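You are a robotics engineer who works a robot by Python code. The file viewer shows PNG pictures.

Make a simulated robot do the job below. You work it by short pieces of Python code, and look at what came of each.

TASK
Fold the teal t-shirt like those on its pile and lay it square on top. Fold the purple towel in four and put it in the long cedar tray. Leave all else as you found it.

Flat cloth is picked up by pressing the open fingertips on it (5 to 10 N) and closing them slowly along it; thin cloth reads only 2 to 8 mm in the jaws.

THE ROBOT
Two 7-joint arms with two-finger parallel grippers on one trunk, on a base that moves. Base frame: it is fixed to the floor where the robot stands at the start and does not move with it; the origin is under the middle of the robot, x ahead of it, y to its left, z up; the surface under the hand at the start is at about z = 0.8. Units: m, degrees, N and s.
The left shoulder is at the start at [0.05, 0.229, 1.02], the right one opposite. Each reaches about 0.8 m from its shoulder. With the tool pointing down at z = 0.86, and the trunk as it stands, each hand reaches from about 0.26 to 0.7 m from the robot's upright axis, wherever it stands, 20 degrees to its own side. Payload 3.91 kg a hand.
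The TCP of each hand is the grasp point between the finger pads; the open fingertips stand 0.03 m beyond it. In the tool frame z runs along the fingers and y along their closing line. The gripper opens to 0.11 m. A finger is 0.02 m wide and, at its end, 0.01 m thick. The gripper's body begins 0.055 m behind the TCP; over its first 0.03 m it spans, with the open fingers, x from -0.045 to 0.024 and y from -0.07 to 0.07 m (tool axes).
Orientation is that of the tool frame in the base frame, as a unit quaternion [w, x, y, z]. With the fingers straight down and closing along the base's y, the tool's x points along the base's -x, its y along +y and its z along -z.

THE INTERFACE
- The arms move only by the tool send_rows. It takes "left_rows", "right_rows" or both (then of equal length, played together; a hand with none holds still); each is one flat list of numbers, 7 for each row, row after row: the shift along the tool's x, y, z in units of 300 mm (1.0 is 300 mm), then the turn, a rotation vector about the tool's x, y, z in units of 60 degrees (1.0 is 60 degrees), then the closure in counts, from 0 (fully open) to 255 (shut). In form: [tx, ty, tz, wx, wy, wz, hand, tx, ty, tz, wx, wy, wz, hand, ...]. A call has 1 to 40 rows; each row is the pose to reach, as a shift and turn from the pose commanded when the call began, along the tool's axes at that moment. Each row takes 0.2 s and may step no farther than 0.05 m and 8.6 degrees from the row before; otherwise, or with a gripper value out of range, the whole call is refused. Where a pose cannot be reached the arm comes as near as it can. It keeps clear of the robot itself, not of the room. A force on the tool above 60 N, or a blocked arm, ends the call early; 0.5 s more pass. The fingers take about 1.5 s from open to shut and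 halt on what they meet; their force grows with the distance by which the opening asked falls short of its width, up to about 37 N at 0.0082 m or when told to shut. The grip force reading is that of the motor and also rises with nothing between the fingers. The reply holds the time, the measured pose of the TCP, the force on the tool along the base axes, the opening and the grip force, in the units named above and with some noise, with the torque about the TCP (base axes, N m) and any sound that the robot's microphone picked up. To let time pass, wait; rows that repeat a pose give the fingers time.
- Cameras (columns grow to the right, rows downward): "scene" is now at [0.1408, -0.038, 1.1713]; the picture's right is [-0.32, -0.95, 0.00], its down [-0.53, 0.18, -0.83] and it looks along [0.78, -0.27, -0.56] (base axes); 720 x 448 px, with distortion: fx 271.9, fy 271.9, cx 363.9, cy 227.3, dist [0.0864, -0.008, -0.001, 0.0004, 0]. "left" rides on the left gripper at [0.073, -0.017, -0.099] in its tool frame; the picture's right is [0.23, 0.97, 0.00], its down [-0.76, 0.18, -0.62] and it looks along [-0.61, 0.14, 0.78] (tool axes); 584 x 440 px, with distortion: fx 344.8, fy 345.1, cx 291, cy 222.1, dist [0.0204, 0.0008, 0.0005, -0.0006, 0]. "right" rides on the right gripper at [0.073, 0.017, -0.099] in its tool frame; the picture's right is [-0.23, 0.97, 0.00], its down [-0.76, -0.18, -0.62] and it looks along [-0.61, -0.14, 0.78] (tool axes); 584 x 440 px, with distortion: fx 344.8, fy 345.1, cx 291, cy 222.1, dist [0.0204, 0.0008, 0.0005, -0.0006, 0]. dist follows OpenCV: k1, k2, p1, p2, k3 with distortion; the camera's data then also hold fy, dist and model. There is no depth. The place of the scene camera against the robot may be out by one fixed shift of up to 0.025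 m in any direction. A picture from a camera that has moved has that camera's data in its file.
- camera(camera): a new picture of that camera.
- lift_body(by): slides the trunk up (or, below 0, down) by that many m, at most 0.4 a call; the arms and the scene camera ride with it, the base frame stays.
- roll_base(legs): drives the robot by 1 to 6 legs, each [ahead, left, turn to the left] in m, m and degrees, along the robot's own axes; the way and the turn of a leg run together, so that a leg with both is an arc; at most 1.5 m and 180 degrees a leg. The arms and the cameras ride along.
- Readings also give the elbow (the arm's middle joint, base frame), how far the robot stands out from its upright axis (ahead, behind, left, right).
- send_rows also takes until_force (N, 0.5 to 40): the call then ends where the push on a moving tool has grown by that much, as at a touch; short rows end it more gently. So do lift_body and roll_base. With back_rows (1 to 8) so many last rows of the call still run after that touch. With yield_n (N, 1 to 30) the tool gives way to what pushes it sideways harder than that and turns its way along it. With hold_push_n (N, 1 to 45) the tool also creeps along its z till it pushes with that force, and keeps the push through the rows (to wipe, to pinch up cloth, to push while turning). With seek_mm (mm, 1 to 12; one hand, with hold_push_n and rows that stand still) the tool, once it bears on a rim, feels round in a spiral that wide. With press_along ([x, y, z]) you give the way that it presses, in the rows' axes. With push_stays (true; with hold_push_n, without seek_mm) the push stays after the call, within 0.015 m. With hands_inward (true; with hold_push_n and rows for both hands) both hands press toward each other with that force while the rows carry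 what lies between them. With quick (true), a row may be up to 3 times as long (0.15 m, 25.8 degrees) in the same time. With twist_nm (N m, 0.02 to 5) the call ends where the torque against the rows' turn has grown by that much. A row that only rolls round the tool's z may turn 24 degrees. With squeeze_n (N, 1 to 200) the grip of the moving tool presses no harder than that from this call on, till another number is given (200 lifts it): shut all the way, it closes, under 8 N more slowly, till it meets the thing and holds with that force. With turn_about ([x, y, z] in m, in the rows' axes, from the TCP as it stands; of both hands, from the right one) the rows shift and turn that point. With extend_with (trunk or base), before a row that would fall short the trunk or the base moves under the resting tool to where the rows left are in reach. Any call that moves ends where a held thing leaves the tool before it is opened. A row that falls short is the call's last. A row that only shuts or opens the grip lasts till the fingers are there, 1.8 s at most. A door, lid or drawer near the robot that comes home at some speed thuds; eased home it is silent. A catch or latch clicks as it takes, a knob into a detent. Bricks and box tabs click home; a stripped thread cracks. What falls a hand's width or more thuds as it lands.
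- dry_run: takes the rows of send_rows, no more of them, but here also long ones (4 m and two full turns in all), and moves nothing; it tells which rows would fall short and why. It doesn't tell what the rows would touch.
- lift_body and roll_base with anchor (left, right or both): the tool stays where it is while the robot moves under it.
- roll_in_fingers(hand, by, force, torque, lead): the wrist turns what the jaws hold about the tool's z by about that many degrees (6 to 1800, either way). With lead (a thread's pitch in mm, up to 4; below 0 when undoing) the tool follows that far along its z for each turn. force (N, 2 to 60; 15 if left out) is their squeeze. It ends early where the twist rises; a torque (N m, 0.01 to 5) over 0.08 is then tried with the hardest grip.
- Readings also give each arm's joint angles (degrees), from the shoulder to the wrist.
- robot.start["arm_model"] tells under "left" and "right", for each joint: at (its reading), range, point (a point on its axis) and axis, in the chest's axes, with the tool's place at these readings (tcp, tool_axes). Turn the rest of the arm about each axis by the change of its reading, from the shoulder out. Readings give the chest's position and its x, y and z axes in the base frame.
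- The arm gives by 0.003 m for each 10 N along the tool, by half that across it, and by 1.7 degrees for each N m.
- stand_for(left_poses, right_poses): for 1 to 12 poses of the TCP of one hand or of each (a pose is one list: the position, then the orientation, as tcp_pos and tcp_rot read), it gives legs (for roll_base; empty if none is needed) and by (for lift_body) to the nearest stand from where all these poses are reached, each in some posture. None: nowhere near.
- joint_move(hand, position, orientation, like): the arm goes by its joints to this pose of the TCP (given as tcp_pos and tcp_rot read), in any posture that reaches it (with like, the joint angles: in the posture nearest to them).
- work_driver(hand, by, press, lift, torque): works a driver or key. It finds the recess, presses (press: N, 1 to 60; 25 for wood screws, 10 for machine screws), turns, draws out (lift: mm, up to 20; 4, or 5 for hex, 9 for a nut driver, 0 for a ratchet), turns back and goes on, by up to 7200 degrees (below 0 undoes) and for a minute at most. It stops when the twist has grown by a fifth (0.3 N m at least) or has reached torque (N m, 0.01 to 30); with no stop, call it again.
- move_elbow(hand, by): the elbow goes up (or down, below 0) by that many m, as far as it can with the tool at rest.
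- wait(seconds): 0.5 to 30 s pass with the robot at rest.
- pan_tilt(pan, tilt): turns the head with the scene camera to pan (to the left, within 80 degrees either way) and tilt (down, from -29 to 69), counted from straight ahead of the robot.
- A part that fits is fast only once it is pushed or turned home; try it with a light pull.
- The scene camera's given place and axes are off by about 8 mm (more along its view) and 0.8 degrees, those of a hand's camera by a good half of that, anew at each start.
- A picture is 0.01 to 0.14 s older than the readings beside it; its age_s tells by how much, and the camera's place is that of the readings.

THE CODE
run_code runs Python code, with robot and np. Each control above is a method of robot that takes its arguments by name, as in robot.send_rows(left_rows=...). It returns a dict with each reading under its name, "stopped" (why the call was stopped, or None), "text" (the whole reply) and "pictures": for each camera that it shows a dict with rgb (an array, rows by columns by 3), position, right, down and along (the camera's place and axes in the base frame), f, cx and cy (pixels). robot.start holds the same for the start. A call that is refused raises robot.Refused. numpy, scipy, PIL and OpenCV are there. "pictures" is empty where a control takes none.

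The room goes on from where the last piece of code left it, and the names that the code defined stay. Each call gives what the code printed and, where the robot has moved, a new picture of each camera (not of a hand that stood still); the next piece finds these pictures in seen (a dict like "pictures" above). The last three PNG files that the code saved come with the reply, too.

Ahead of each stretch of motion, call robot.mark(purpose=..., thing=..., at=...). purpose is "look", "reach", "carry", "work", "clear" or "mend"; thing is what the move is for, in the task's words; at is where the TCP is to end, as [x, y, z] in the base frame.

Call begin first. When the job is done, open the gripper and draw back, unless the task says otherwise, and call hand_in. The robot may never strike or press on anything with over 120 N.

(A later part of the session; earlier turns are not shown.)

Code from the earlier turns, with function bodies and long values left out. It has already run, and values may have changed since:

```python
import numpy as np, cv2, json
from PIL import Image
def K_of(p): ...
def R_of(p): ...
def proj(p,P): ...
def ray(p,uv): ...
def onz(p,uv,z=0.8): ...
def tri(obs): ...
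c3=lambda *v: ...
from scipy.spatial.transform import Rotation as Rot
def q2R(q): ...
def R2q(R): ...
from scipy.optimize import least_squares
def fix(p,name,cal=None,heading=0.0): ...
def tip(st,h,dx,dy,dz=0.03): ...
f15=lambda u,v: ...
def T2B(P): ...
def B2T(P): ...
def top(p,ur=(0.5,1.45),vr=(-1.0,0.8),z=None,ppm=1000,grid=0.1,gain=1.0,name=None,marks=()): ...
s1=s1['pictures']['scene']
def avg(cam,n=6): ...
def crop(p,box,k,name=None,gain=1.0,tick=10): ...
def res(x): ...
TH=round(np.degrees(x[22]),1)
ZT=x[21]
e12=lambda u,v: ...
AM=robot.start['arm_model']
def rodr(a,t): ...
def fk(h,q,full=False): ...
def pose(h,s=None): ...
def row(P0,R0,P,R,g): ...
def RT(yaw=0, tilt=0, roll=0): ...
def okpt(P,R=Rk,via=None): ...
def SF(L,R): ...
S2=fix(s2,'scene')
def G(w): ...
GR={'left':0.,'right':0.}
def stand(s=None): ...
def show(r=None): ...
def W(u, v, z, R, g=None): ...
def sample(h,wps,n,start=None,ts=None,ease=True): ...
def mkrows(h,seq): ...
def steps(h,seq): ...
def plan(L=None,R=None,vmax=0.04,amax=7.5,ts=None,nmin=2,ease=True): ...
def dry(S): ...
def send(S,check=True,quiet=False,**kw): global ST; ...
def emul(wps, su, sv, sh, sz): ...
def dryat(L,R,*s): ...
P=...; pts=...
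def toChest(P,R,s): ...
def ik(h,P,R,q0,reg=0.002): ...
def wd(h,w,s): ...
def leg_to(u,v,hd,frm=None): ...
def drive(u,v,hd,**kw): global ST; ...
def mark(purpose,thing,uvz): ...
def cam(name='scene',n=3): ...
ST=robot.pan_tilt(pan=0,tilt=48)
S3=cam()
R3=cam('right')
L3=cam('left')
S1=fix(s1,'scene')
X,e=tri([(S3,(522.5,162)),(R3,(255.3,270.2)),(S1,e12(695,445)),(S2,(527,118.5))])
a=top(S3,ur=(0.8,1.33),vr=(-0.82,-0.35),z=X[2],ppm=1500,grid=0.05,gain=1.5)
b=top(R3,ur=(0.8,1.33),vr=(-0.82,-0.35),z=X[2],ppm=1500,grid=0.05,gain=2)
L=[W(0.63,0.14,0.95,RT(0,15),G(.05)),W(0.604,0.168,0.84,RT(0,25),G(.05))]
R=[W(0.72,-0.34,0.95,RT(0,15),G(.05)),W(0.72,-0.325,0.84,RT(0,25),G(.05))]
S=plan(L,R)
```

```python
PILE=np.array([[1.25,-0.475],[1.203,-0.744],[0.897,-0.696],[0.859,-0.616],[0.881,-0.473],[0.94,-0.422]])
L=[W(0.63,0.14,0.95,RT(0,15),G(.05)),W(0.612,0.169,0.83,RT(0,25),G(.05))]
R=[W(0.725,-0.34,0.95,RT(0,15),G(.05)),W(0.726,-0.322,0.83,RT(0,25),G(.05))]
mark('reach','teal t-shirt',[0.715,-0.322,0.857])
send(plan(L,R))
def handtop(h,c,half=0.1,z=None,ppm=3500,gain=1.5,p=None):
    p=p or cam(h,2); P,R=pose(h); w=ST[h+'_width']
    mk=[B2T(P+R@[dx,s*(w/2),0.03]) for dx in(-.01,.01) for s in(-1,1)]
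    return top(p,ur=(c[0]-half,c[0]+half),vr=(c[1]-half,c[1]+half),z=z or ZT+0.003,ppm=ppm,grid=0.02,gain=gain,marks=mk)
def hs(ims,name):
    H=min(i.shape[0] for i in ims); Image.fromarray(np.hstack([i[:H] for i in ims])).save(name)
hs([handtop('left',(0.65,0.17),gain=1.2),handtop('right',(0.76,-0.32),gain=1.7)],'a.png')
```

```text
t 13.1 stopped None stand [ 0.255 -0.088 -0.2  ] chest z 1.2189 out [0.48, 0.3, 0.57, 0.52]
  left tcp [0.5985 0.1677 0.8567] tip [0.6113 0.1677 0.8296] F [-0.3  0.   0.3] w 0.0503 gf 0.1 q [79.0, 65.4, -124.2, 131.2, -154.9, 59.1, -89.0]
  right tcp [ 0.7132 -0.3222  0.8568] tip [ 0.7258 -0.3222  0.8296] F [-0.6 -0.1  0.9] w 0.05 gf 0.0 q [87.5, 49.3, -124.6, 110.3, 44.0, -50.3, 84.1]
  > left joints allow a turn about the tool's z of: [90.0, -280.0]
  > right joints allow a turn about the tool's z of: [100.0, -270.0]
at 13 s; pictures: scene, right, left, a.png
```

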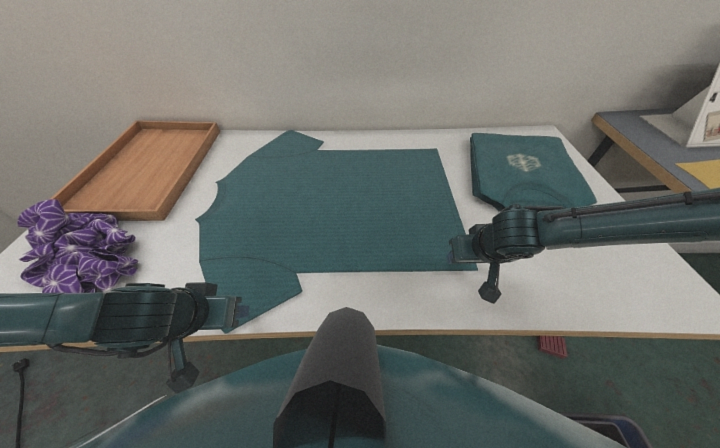

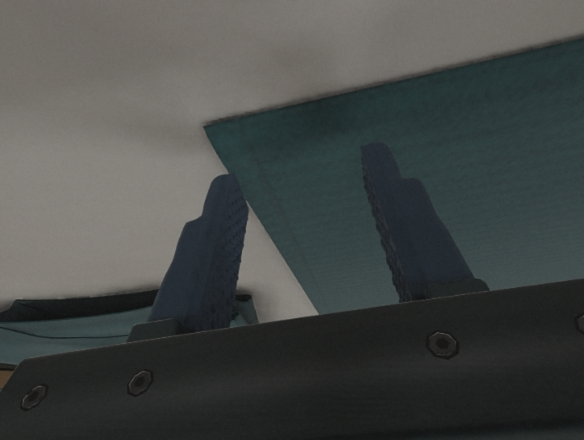

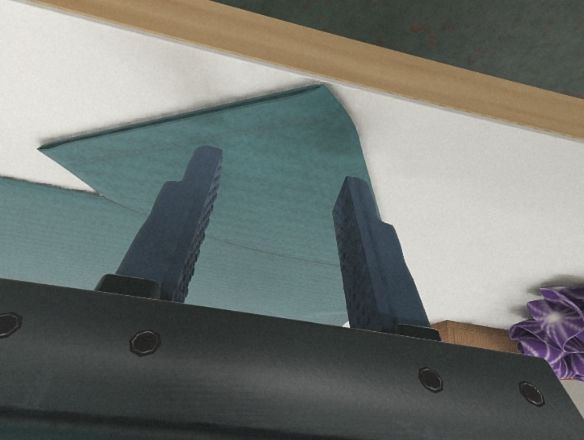

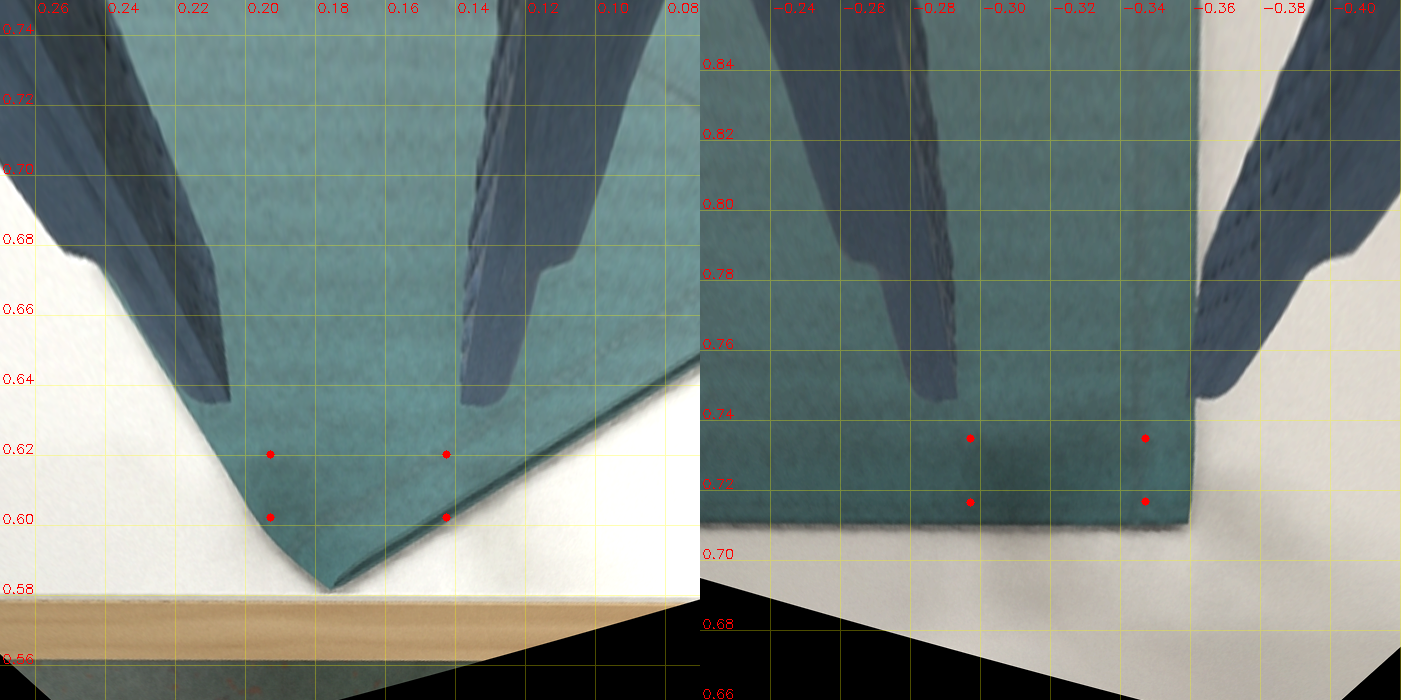

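```python
def tipT(h):
    P,R=pose(h); return B2T(P+0.03*R[:,2])
def pinch(shift,n=9,push=7,pre=4,post=2,**kw):
    S={}
    for h,d in shift.items():
        P,R=pose(h); g0=GR[h]; d=T2B(d)
        S[h]=[(P,R,g0)]*pre+[(P+d*(i+1)/n,R,g0+(255-g0)*(i+1)/n) for i in range(n)]+[(P+d,R,255)]*post
    return send(S,check=False,hold_push_n=push,**kw)
send(plan([W(0.618,0.169,0.812,RT(0,25))],[W(0.726,-0.324,0.812,RT(0,25))],vmax=0.012))
mark('work','teal t-shirt',[0.715,-0.305,0.832])
pinch({'left':[0,0,0],'right':[0,0.018,0]})
```

```text
t 14.1 stopped None stand [ 0.255 -0.088 -0.2  ] chest z 1.2192 out [0.48, 0.3, 0.57, 0.52]
  left tcp [0.6064 0.1694 0.8392] tip [0.619  0.1694 0.812 ] F [-0.1  0.6  0.4] w 0.0503 gf 0.0 q [74.0, 64.3, -120.4, 127.2, -155.1, 57.4, -90.5]
  right tcp [ 0.7129 -0.3231  0.8393] tip [ 0.7258 -0.3232  0.8122] F [-0.7 -0.2  1. ] w 0.05 gf 0.1 q [84.5, 48.5, -124.4, 108.3, 40.6, -49.4, 86.4]
  > left joints allow a turn about the tool's z of: [100.0, -320.0]
  > right joints allow a turn about the tool's z of: [170.0, -270.0]
t 17.2 stopped None stand [ 0.255 -0.088 -0.2  ] chest z 1.2191 out [0.49, 0.3, 0.57, 0.51]
  left tcp [0.6104 0.168  0.835 ] tip [0.6231 0.1678 0.8078] F [-1.5 -0.1 10.8] w 0.0034 gf 37.0 q [73.2, 63.5, -120.1, 125.9, -155.5, 56.6, -90.0]
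  right tcp [ 0.7167 -0.3064  0.8355] tip [ 0.7297 -0.3065  0.8085] F [-0.2 -1.2  6. ] w 0.0036 gf 37.5 q [82.8, 45.5, -122.8, 107.1, 40.0, -50.9, 88.2]
  > left joints allow a turn about the tool's z of: [100.0, -320.0]
  > right joints allow a turn about the tool's z of: [170.0, -280.0]
at 17 s; pictures: scene, right, left
```

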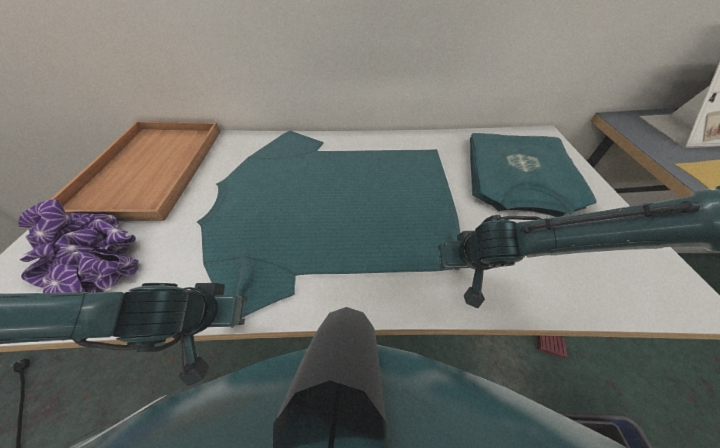

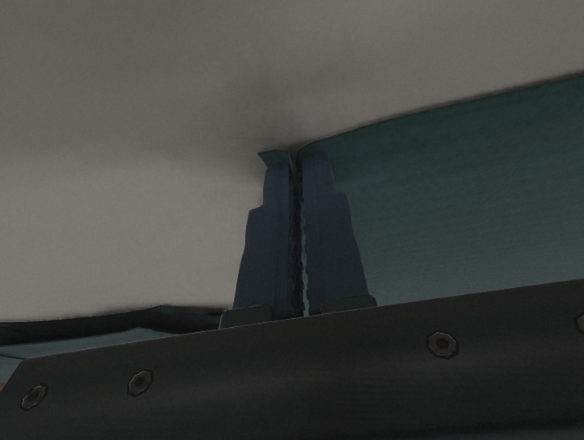

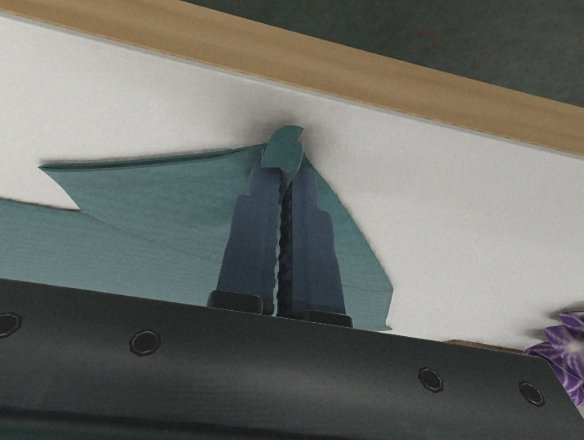

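```python
mark('work','teal t-shirt',[0.80,-0.306,0.915])
L=[W(0.655,0.169,0.86,RT(0,18)),W(0.745,0.169,0.945,RT(0,5))]
R=[W(0.75,-0.308,0.84,RT(0,20)),W(0.805,-0.308,0.885,RT(0,5))]
send(plan(L,R,vmax=0.025,ts=np.array([.4,1])))
top(cam(),name='a.png',vr=(-0.5,0.5),ur=(0.55,1.4),gain=1.3);
```

```text
t 20.5 stopped None stand [ 0.255 -0.088 -0.2  ] chest z 1.2201 out [0.59, 0.3, 0.53, 0.46]
  left tcp [0.7419 0.169  0.9709] tip [0.7445 0.1691 0.941 ] F [-0.1 -0.  -0.2] w 0.0032 gf 37.0 q [96.3, 50.4, -109.4, 98.5, -92.0, 71.9, -131.5]
  right tcp [ 0.8032 -0.307   0.9109] tip [ 0.8054 -0.3069  0.881 ] F [-0.2  0.4 -0.1] w 0.0036 gf 37.3 q [91.9, 34.0, -116.0, 77.5, 94.4, -62.6, 42.4]
  > left joints allow a turn about the tool's z of: [40.0, -300.0]
  > right joints allow a turn about the tool's z of: [130.0, -210.0]
at 21 s; pictures: scene, right, left, a.png
```

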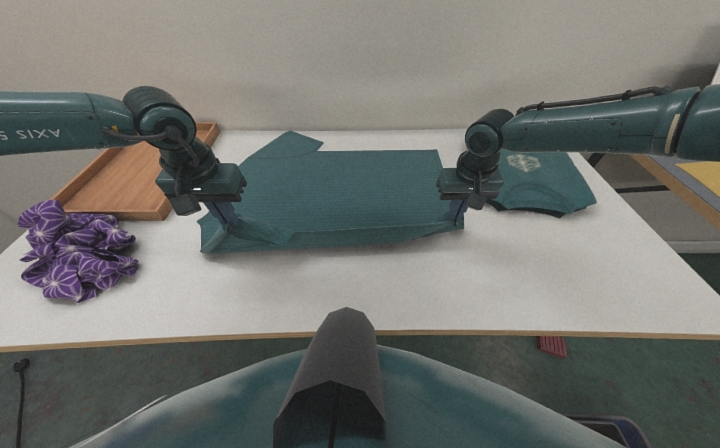

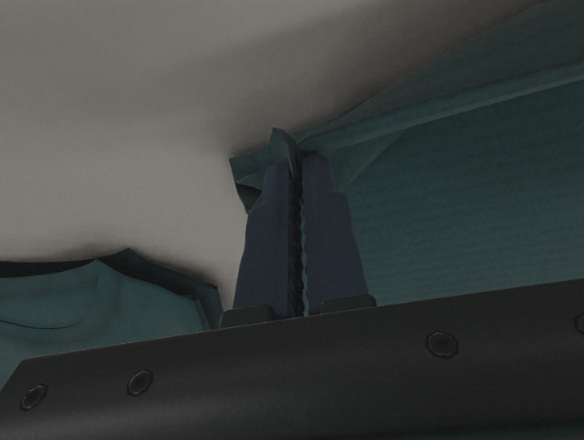

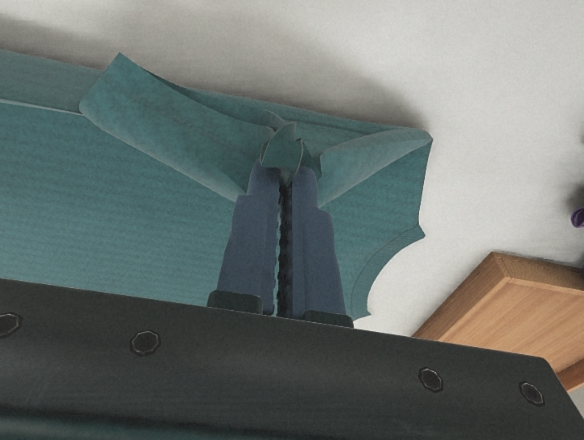

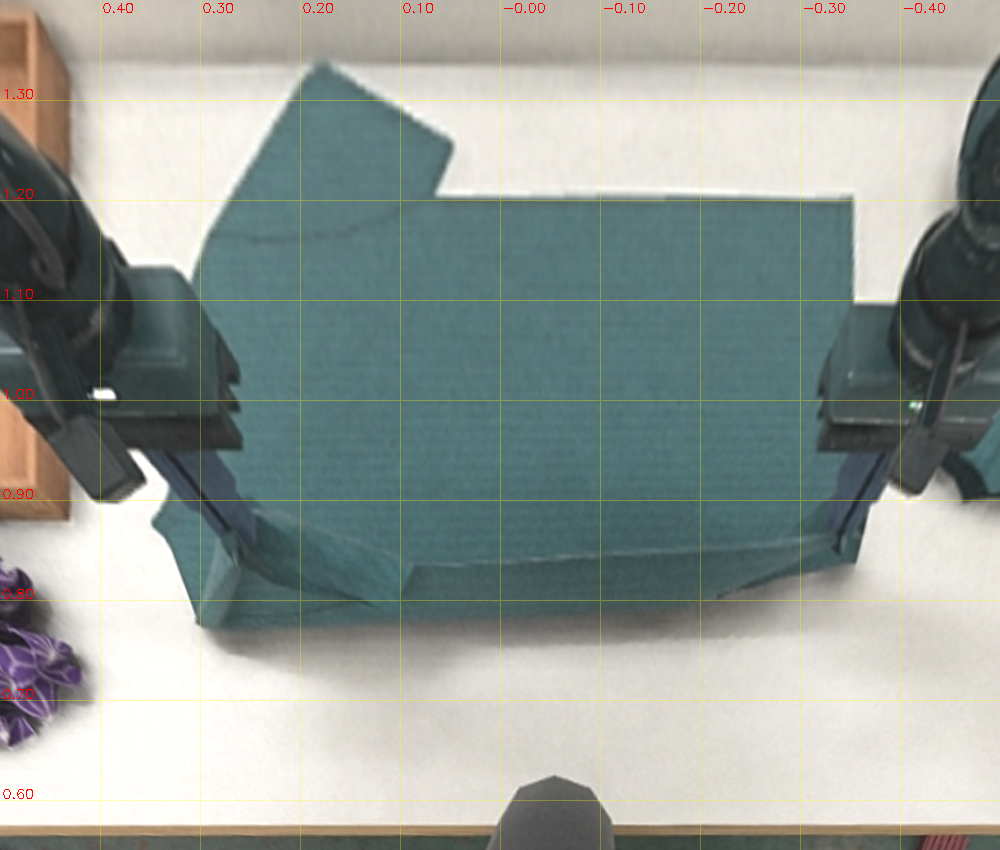

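```python
mark('work','teal t-shirt',[1.015,0.169,0.85])
drive(0.41,-0.088,0,anchor='right')
L=[W(0.965,0.169,0.895,RT(0,0)),W(1.008,0.169,0.828,RT(0,-8))]
R=[W(0.865,-0.31,0.868,RT(0,-12)),W(0.905,-0.312,0.826,RT(0,-28))]
S=plan(L,R,vmax=0.025,ts=np.array([.5,1])); print(dry(S))
send(S)
top(cam(),name='a.png',vr=(-0.5,0.5),ur=(0.55,1.4),gain=1.3);
```

```text
t 24.6 stopped None stand [ 0.409 -0.086 -0.3  ] chest z 1.2186 out [0.53, 0.3, 0.53, 0.53]
  left tcp [0.9009 0.1703 0.9707] tip [0.9034 0.1704 0.9408] F [-0.1 -0.2 -0.1] w 0.0032 gf 36.7 q [96.5, 50.5, -109.3, 98.5, -91.8, 72.1, -131.6]
  right tcp [ 0.8064 -0.3082  0.9107] tip [ 0.8086 -0.3081  0.8808] F [0.2 0.5 0. ] w 0.0036 gf 37.2 q [98.1, 50.9, -123.5, 117.4, 77.1, -61.9, 69.1]
every row is in reach
t 27.2 stopped None stand [ 0.409 -0.086 -0.3  ] chest z 1.2186 out [0.67, 0.3, 0.35, 0.38]
  left tcp [1.0118 0.1684 0.8583] tip [1.0077 0.1685 0.8286] F [-0.6 -0.6  0.1] w 0.0032 gf 37.5 q [76.6, 15.2, -104.5, 26.6, -78.1, 78.3, -169.2]
  right tcp [ 0.9187 -0.3112  0.8536] tip [ 0.9046 -0.3113  0.8271] F [ 0.3  0.4 -1. ] w 0.0036 gf 37.0 q [78.7, 19.2, -114.0, 43.8, 113.7, -89.3, 21.1]
  > left joints allow a turn about the tool's z of: [0.0, -340.0]
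  > right joints allow a turn about the tool's z of: [160.0, -190.0]
at 27 s; pictures: scene, right, left, a.png
```

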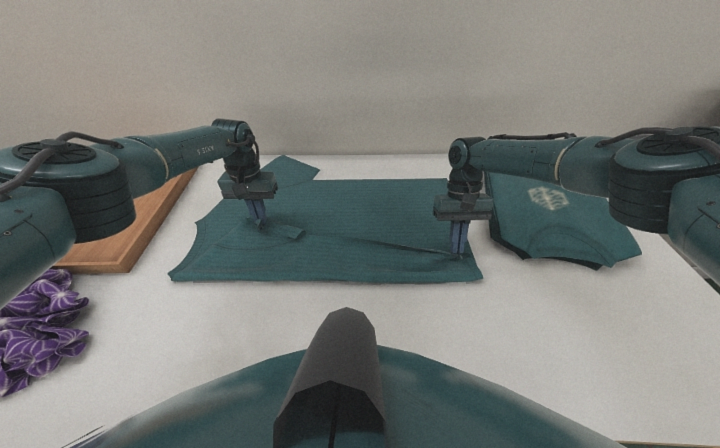

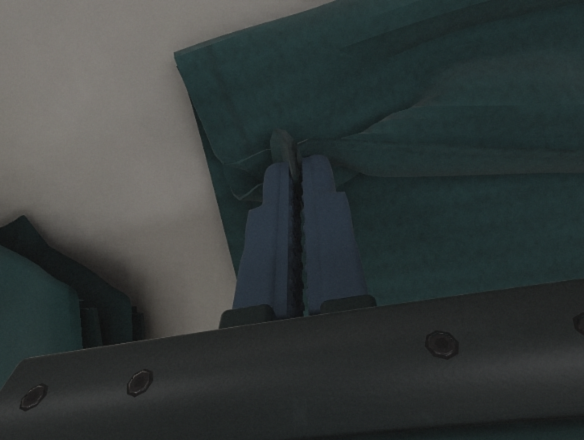

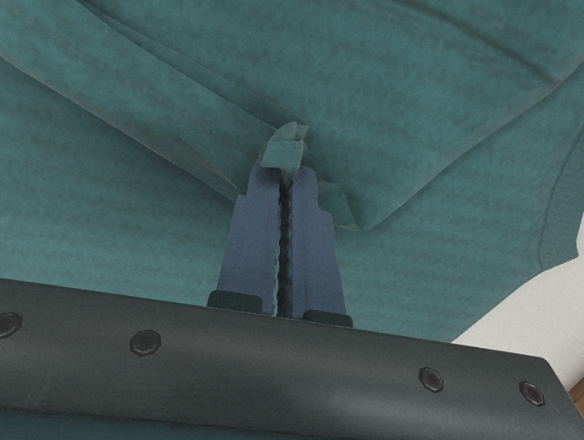

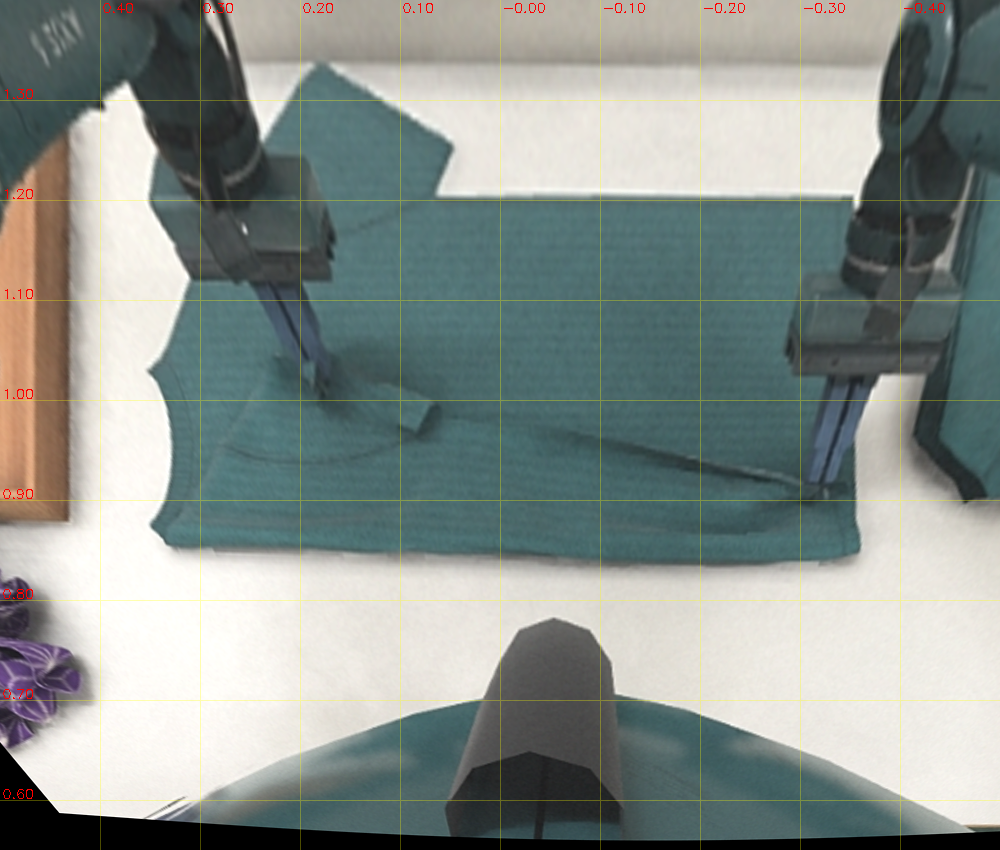

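```python
mark('mend','teal t-shirt',[0.93,0.169,0.865])
L=[W(0.94,0.169,0.905,RT(0,-5)),W(0.84,0.169,0.955,RT(0,0)),W(0.765,0.169,0.93,RT(0,0)),W(0.845,0.169,0.90,RT(0,-12)),W(0.915,0.169,0.84,RT(0,-24))]
R=[W(0.872,-0.312,0.862,RT(0,-20)),W(0.82,-0.312,0.878,RT(0,-8)),W(0.775,-0.312,0.855,RT(0,-8)),W(0.822,-0.314,0.852,RT(0,-25)),W(0.852,-0.315,0.83,RT(0,-40))]
S=plan(L,R,vmax=0.03,ts=np.array([1,2,3,4,5.]))
send(S)
top(cam(),name='a.png',vr=(-0.5,0.5),ur=(0.65,1.4),gain=1.4,ppm=1500);
```

```text
t 33.6 stopped None stand [ 0.409 -0.086 -0.3  ] chest z 1.2189 out [0.65, 0.3, 0.41, 0.39]
  left tcp [0.9278 0.1689 0.8668] tip [0.9156 0.1689 0.8394] F [-0.1 -0.4  0. ] w 0.0032 gf 36.7 q [79.2, 25.2, -108.7, 48.1, -72.6, 88.6, -159.2]
  right tcp [ 0.8712 -0.3149  0.8529] tip [ 0.852  -0.3147  0.8298] F [-0.   0.4 -1.6] w 0.0036 gf 36.9 q [77.7, 21.0, -116.7, 47.4, 119.6, -96.0, 21.7]
  > left joints allow a turn about the tool's z of: [10.0, -340.0]
  > right joints allow a turn about the tool's z of: [150.0, -190.0]
at 34 s; pictures: scene, right, left, a.png
```

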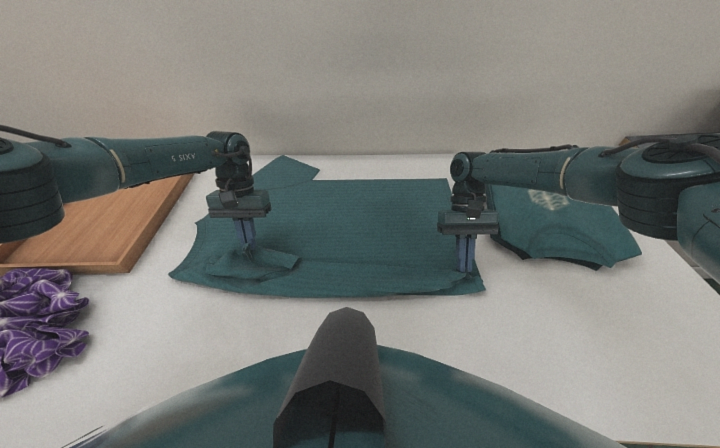

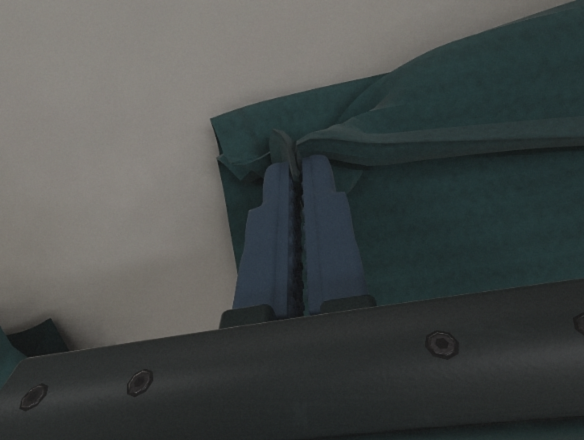

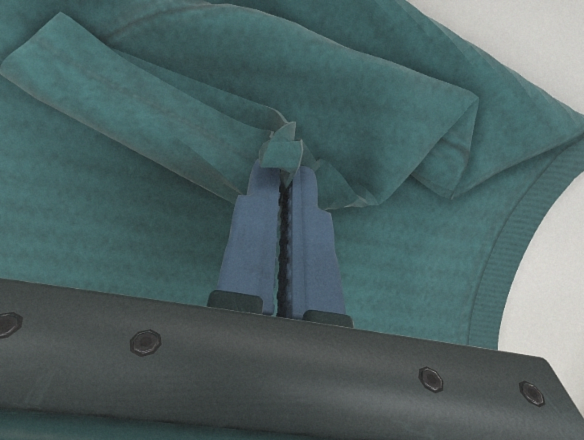

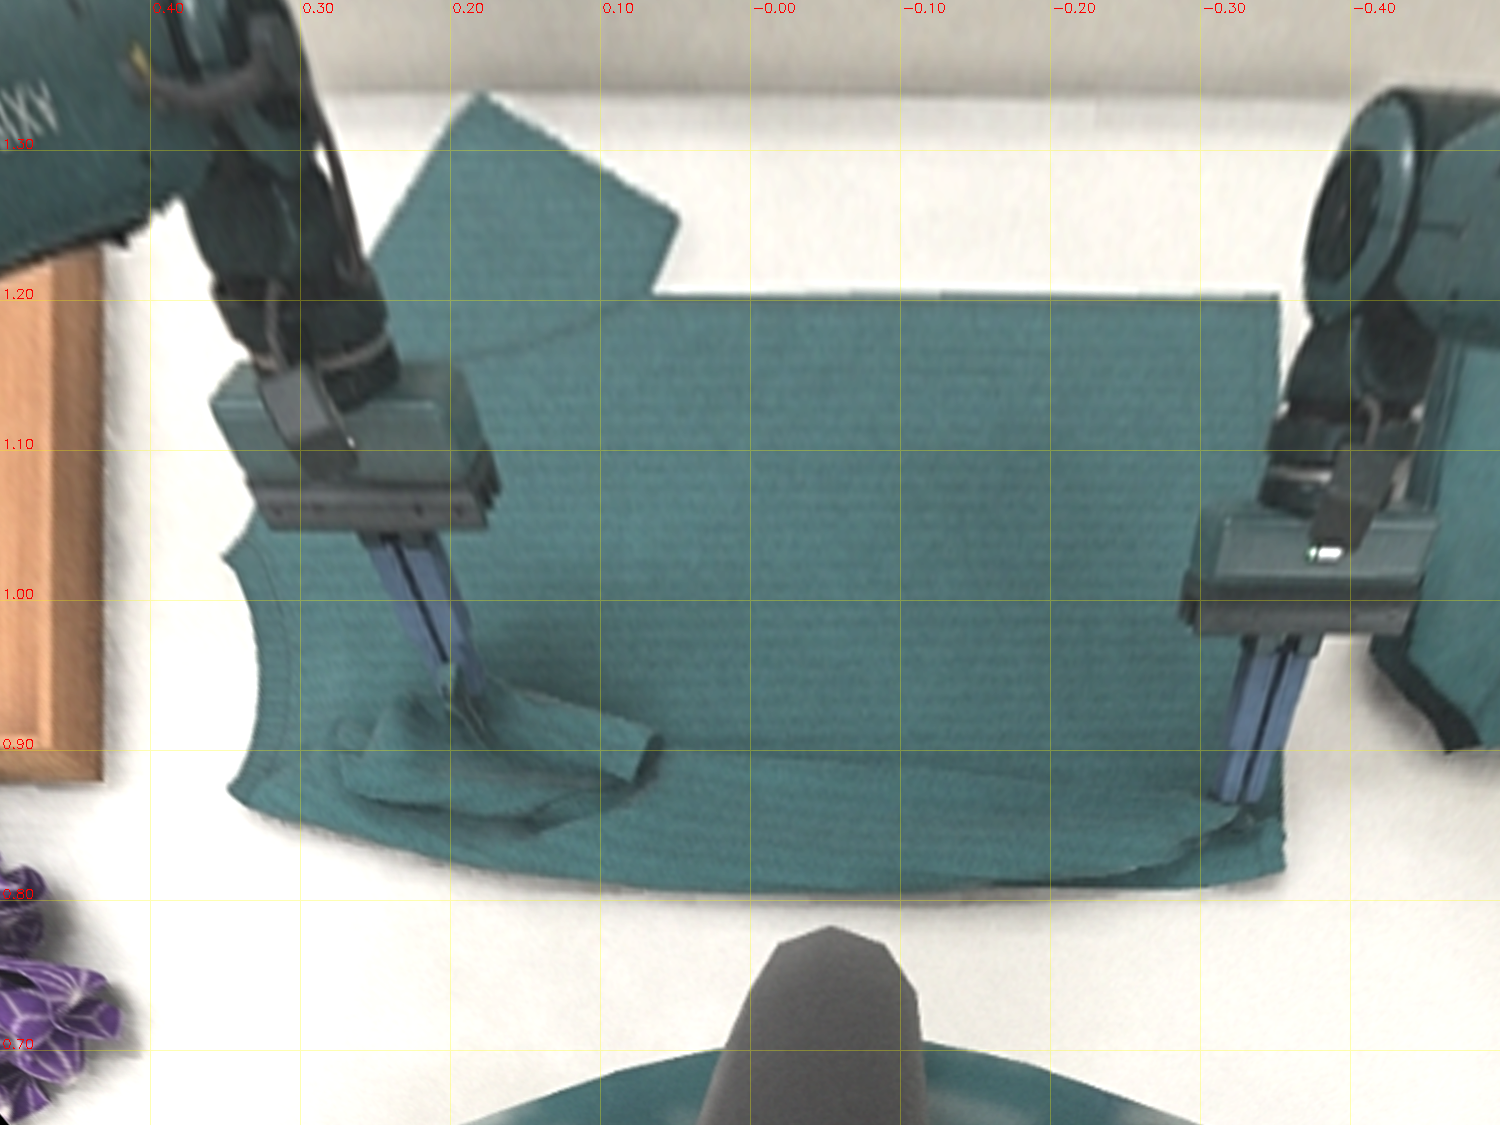

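```python
mark('mend','teal t-shirt',[0.70,0.165,0.95])
L=[W(0.86,0.167,0.93,RT(0,-18)),W(0.77,0.163,0.97,RT(0,-12)),W(0.69,0.163,0.925,RT(0,-12))]
R=[W(0.845,-0.314,0.85,RT(0,-35)),W(0.825,-0.314,0.865,RT(0,-28)),W(0.805,-0.314,0.862,RT(0,-22))]
S=plan(L,R,vmax=0.035,ts=np.array([1,2,3.]))
send(S)
top(cam(),name='a.png',vr=(-0.5,0.5),ur=(0.65,1.4),gain=1.4,ppm=1500);
```

```text
t 37.6 stopped None stand [ 0.409 -0.086 -0.3  ] chest z 1.2175 out [0.54, 0.3, 0.57, 0.49]
  left tcp [0.6954 0.1649 0.9545] tip [0.6891 0.1648 0.9252] F [ 0.2 -0.1 -0.2] w 0.0032 gf 36.7 q [95.9, 67.2, -114.2, 131.8, -89.9, 79.7, -117.0]
  right tcp [ 0.8171 -0.315   0.8891] tip [ 0.8057 -0.315   0.8614] F [ 0.3  0.5 -1.1] w 0.0036 gf 36.3 q [91.4, 40.4, -120.6, 91.7, 108.0, -75.4, 44.4]
  > left joints allow a turn about the tool's z of: [50.0, -290.0]
  > right joints allow a turn about the tool's z of: [130.0, -220.0]
at 38 s; pictures: scene, right, left, a.png
```

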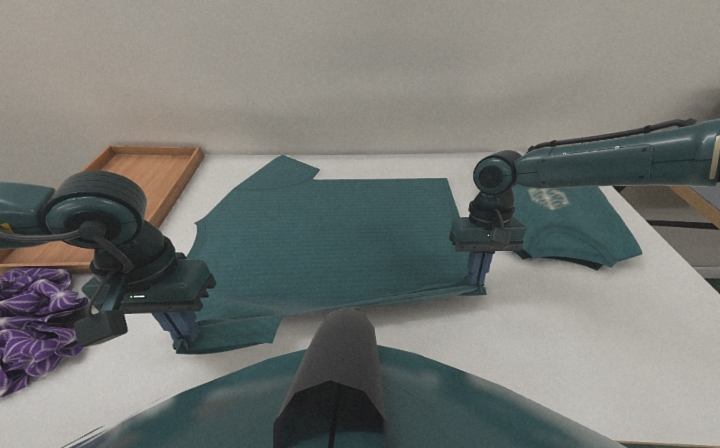

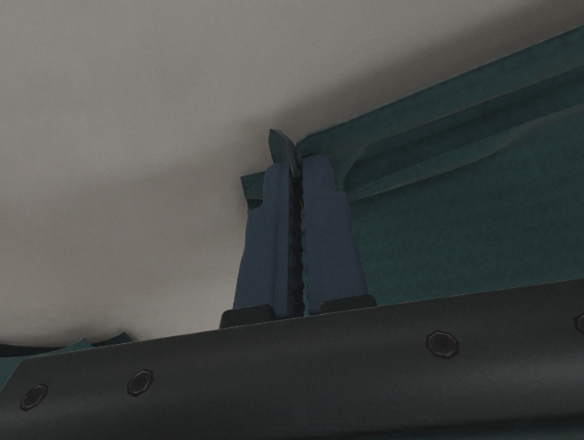

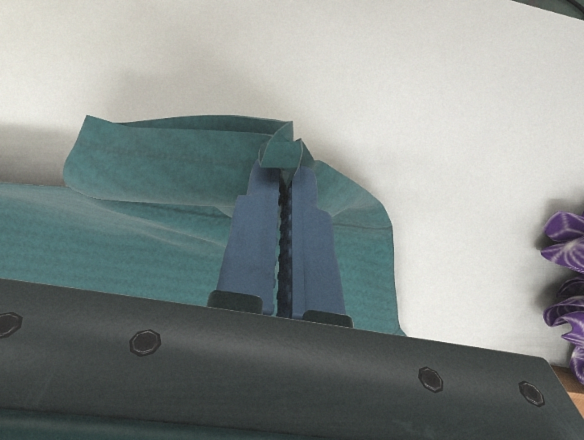

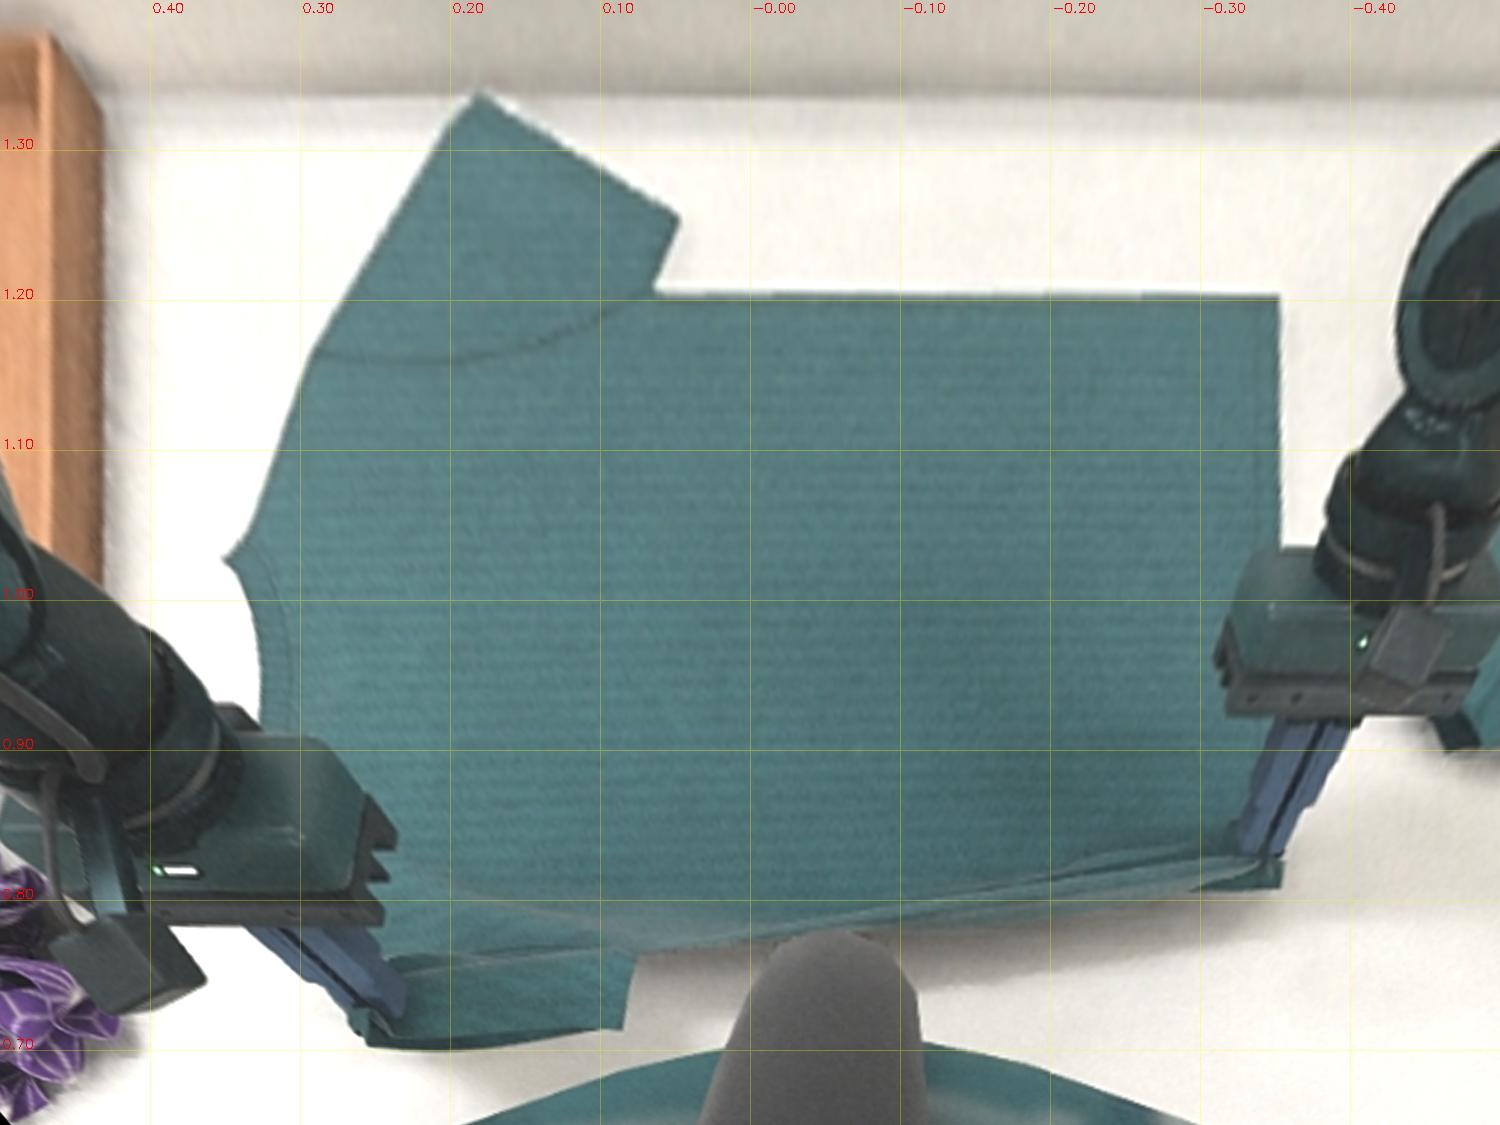

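```python
mark('work','teal t-shirt',[0.95,0.167,0.857])
L=[W(0.77,0.165,0.925,RT(0,-12)),W(0.86,0.166,0.908,RT(0,-16)),W(0.912,0.167,0.868,RT(0,-20)),W(0.94,0.168,0.83,RT(0,-22))]
R=[W(0.818,-0.314,0.86,RT(0,-26)),W(0.84,-0.314,0.853,RT(0,-32)),W(0.858,-0.315,0.84,RT(0,-37)),W(0.868,-0.316,0.826,RT(0,-40))]
S=plan(L,R,vmax=0.028,ts=np.array([1,2,2.8,3.5]))
send(S)
top(cam(),name='a.png',vr=(-0.5,0.5),ur=(0.65,1.4),gain=1.4,ppm=1500);
```

```text
t 42.5 stopped None stand [ 0.409 -0.086 -0.3  ] chest z 1.2184 out [0.66, 0.3, 0.38, 0.36]
  left tcp [0.9512 0.167  0.8581] tip [0.94   0.1669 0.8303] F [-0.1 -0.2  0.2] w 0.0032 gf 36.9 q [77.7, 19.8, -109.0, 37.1, -72.0, 87.8, -165.0]
  right tcp [ 0.8869 -0.3155  0.8498] tip [ 0.8677 -0.3155  0.8268] F [-0.   0.4 -1.4] w 0.0036 gf 36.5 q [76.0, 16.5, -116.5, 37.5, 119.4, -98.8, 17.5]
  > left joints allow a turn about the tool's z of: [0.0, -340.0]
  > right joints allow a turn about the tool's z of: [160.0, -190.0]
at 43 s; pictures: scene, right, left, a.png
```

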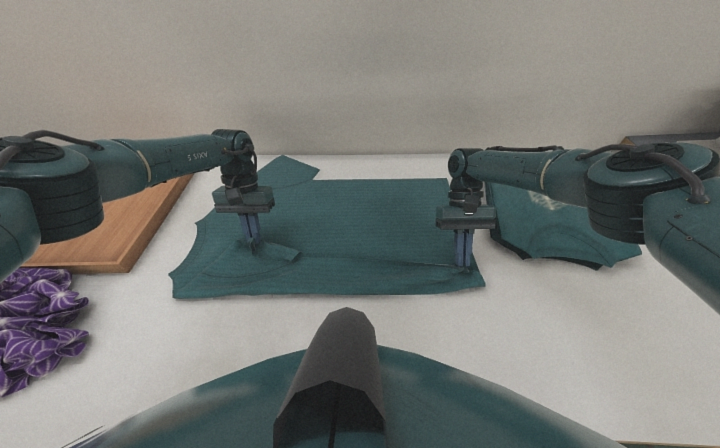

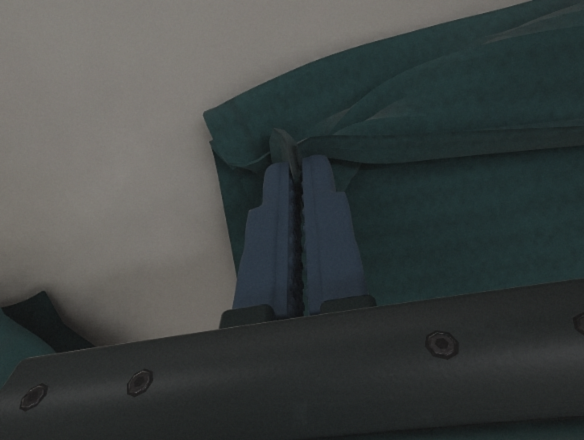

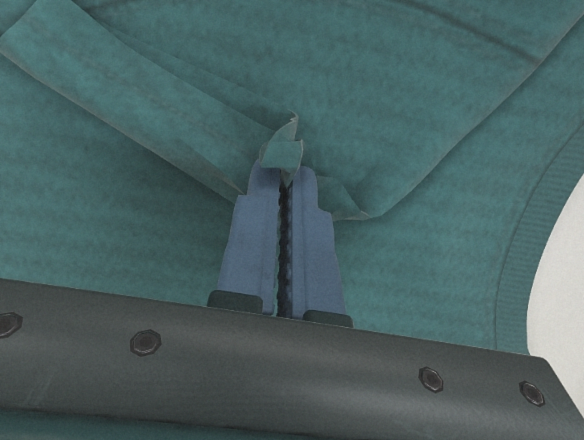

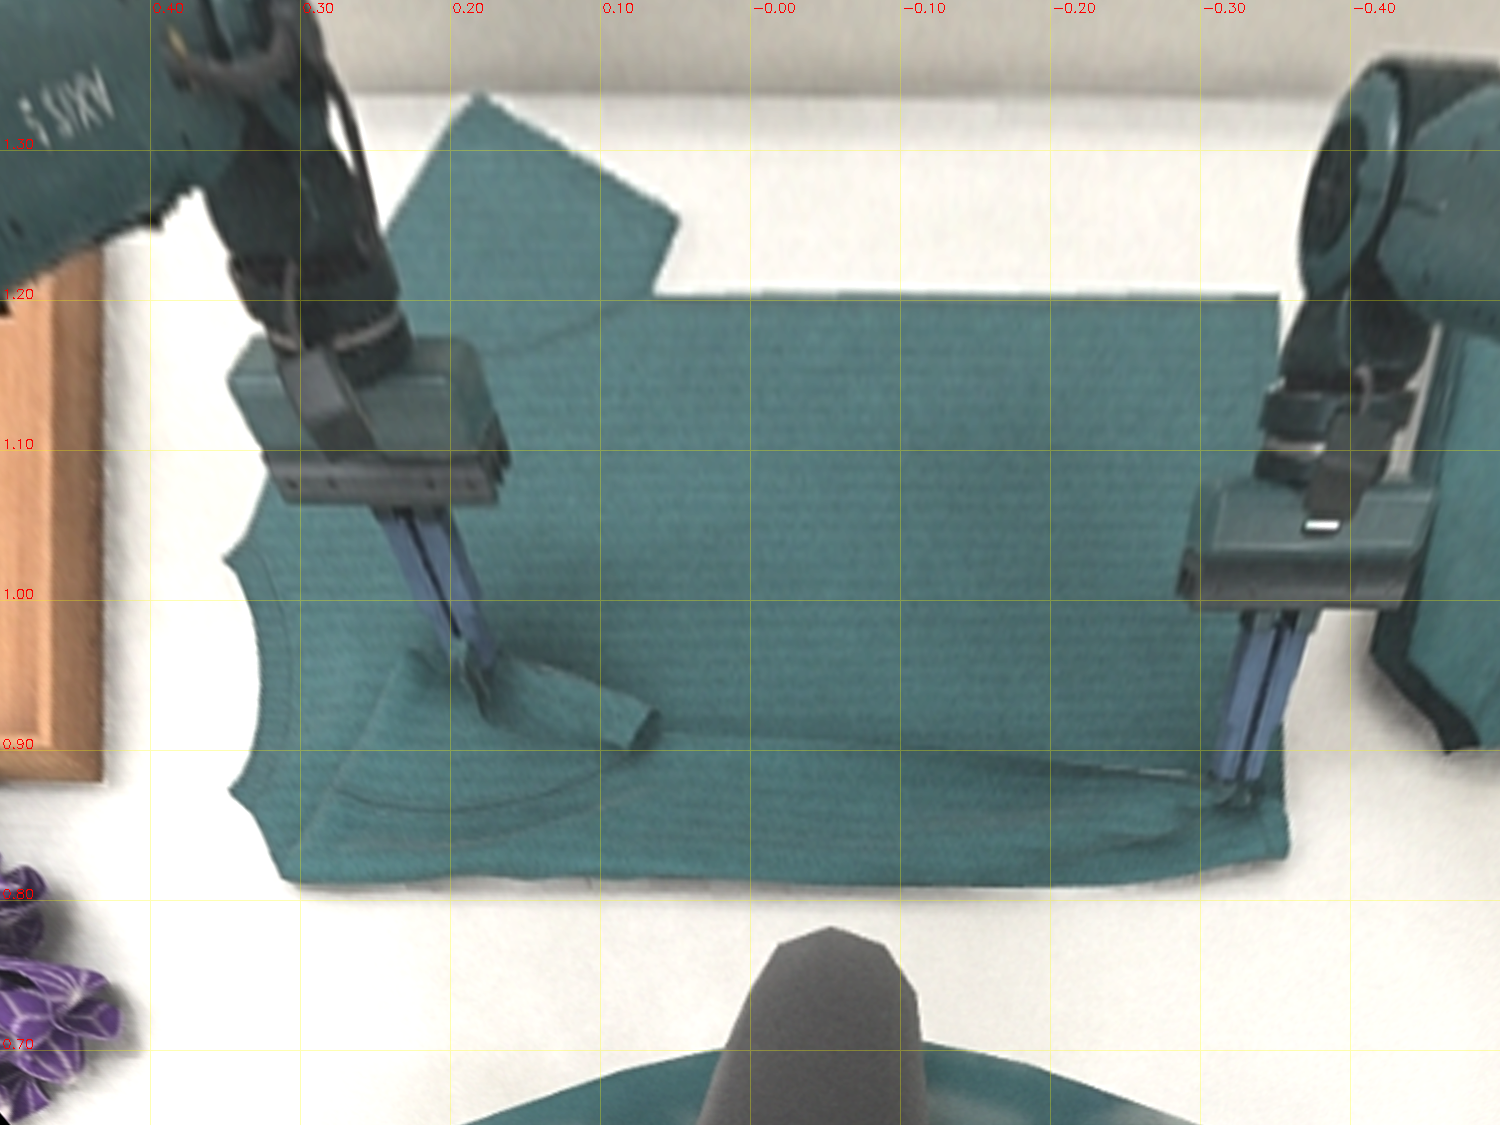

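```python
mark('clear','teal t-shirt',[0.97,0.19,0.91])
L=[W(0.945,0.168,0.828,RT(0,-22),G(.035)),W(0.975,0.17,0.832,RT(0,-15),G(.05)),W(0.97,0.19,0.885,RT(0,-5),G(.05))]
R=[W(0.87,-0.318,0.822,RT(0,-40),G(.035)),W(0.905,-0.322,0.825,RT(0,-32),G(.05)),W(0.91,-0.322,0.885,RT(0,-12),G(.05))]
S=plan(L,R,vmax=0.03,ts=np.array([1.2,2.1,3.2]),nmin=11,ease=False)
send(S)
top(cam(),name='a.png',vr=(-0.5,0.5),ur=(0.65,1.4),gain=1.4,ppm=1500);
```

```text
t 45.3 stopped None stand [ 0.409 -0.086 -0.3  ] chest z 1.2176 out [0.62, 0.3, 0.46, 0.46]
  left tcp [0.9722 0.19   0.9142] tip [0.9695 0.1902 0.8843] F [-0.1 -0.1 -0.4] w 0.0491 gf 0.1 q [88.5, 34.1, -111.3, 62.5, -78.5, 74.5, -153.6]
  right tcp [ 0.9166 -0.322   0.9133] tip [ 0.9105 -0.3221  0.8839] F [-0.2 -0.2 -0.8] w 0.0491 gf 0.1 q [93.9, 33.6, -120.0, 75.1, 108.5, -73.9, 35.6]
  > left joints allow a turn about the tool's z of: [10.0, -330.0]
  > right joints allow a turn about the tool's z of: [140.0, -210.0]
at 45 s; pictures: scene, right, left, a.png
```

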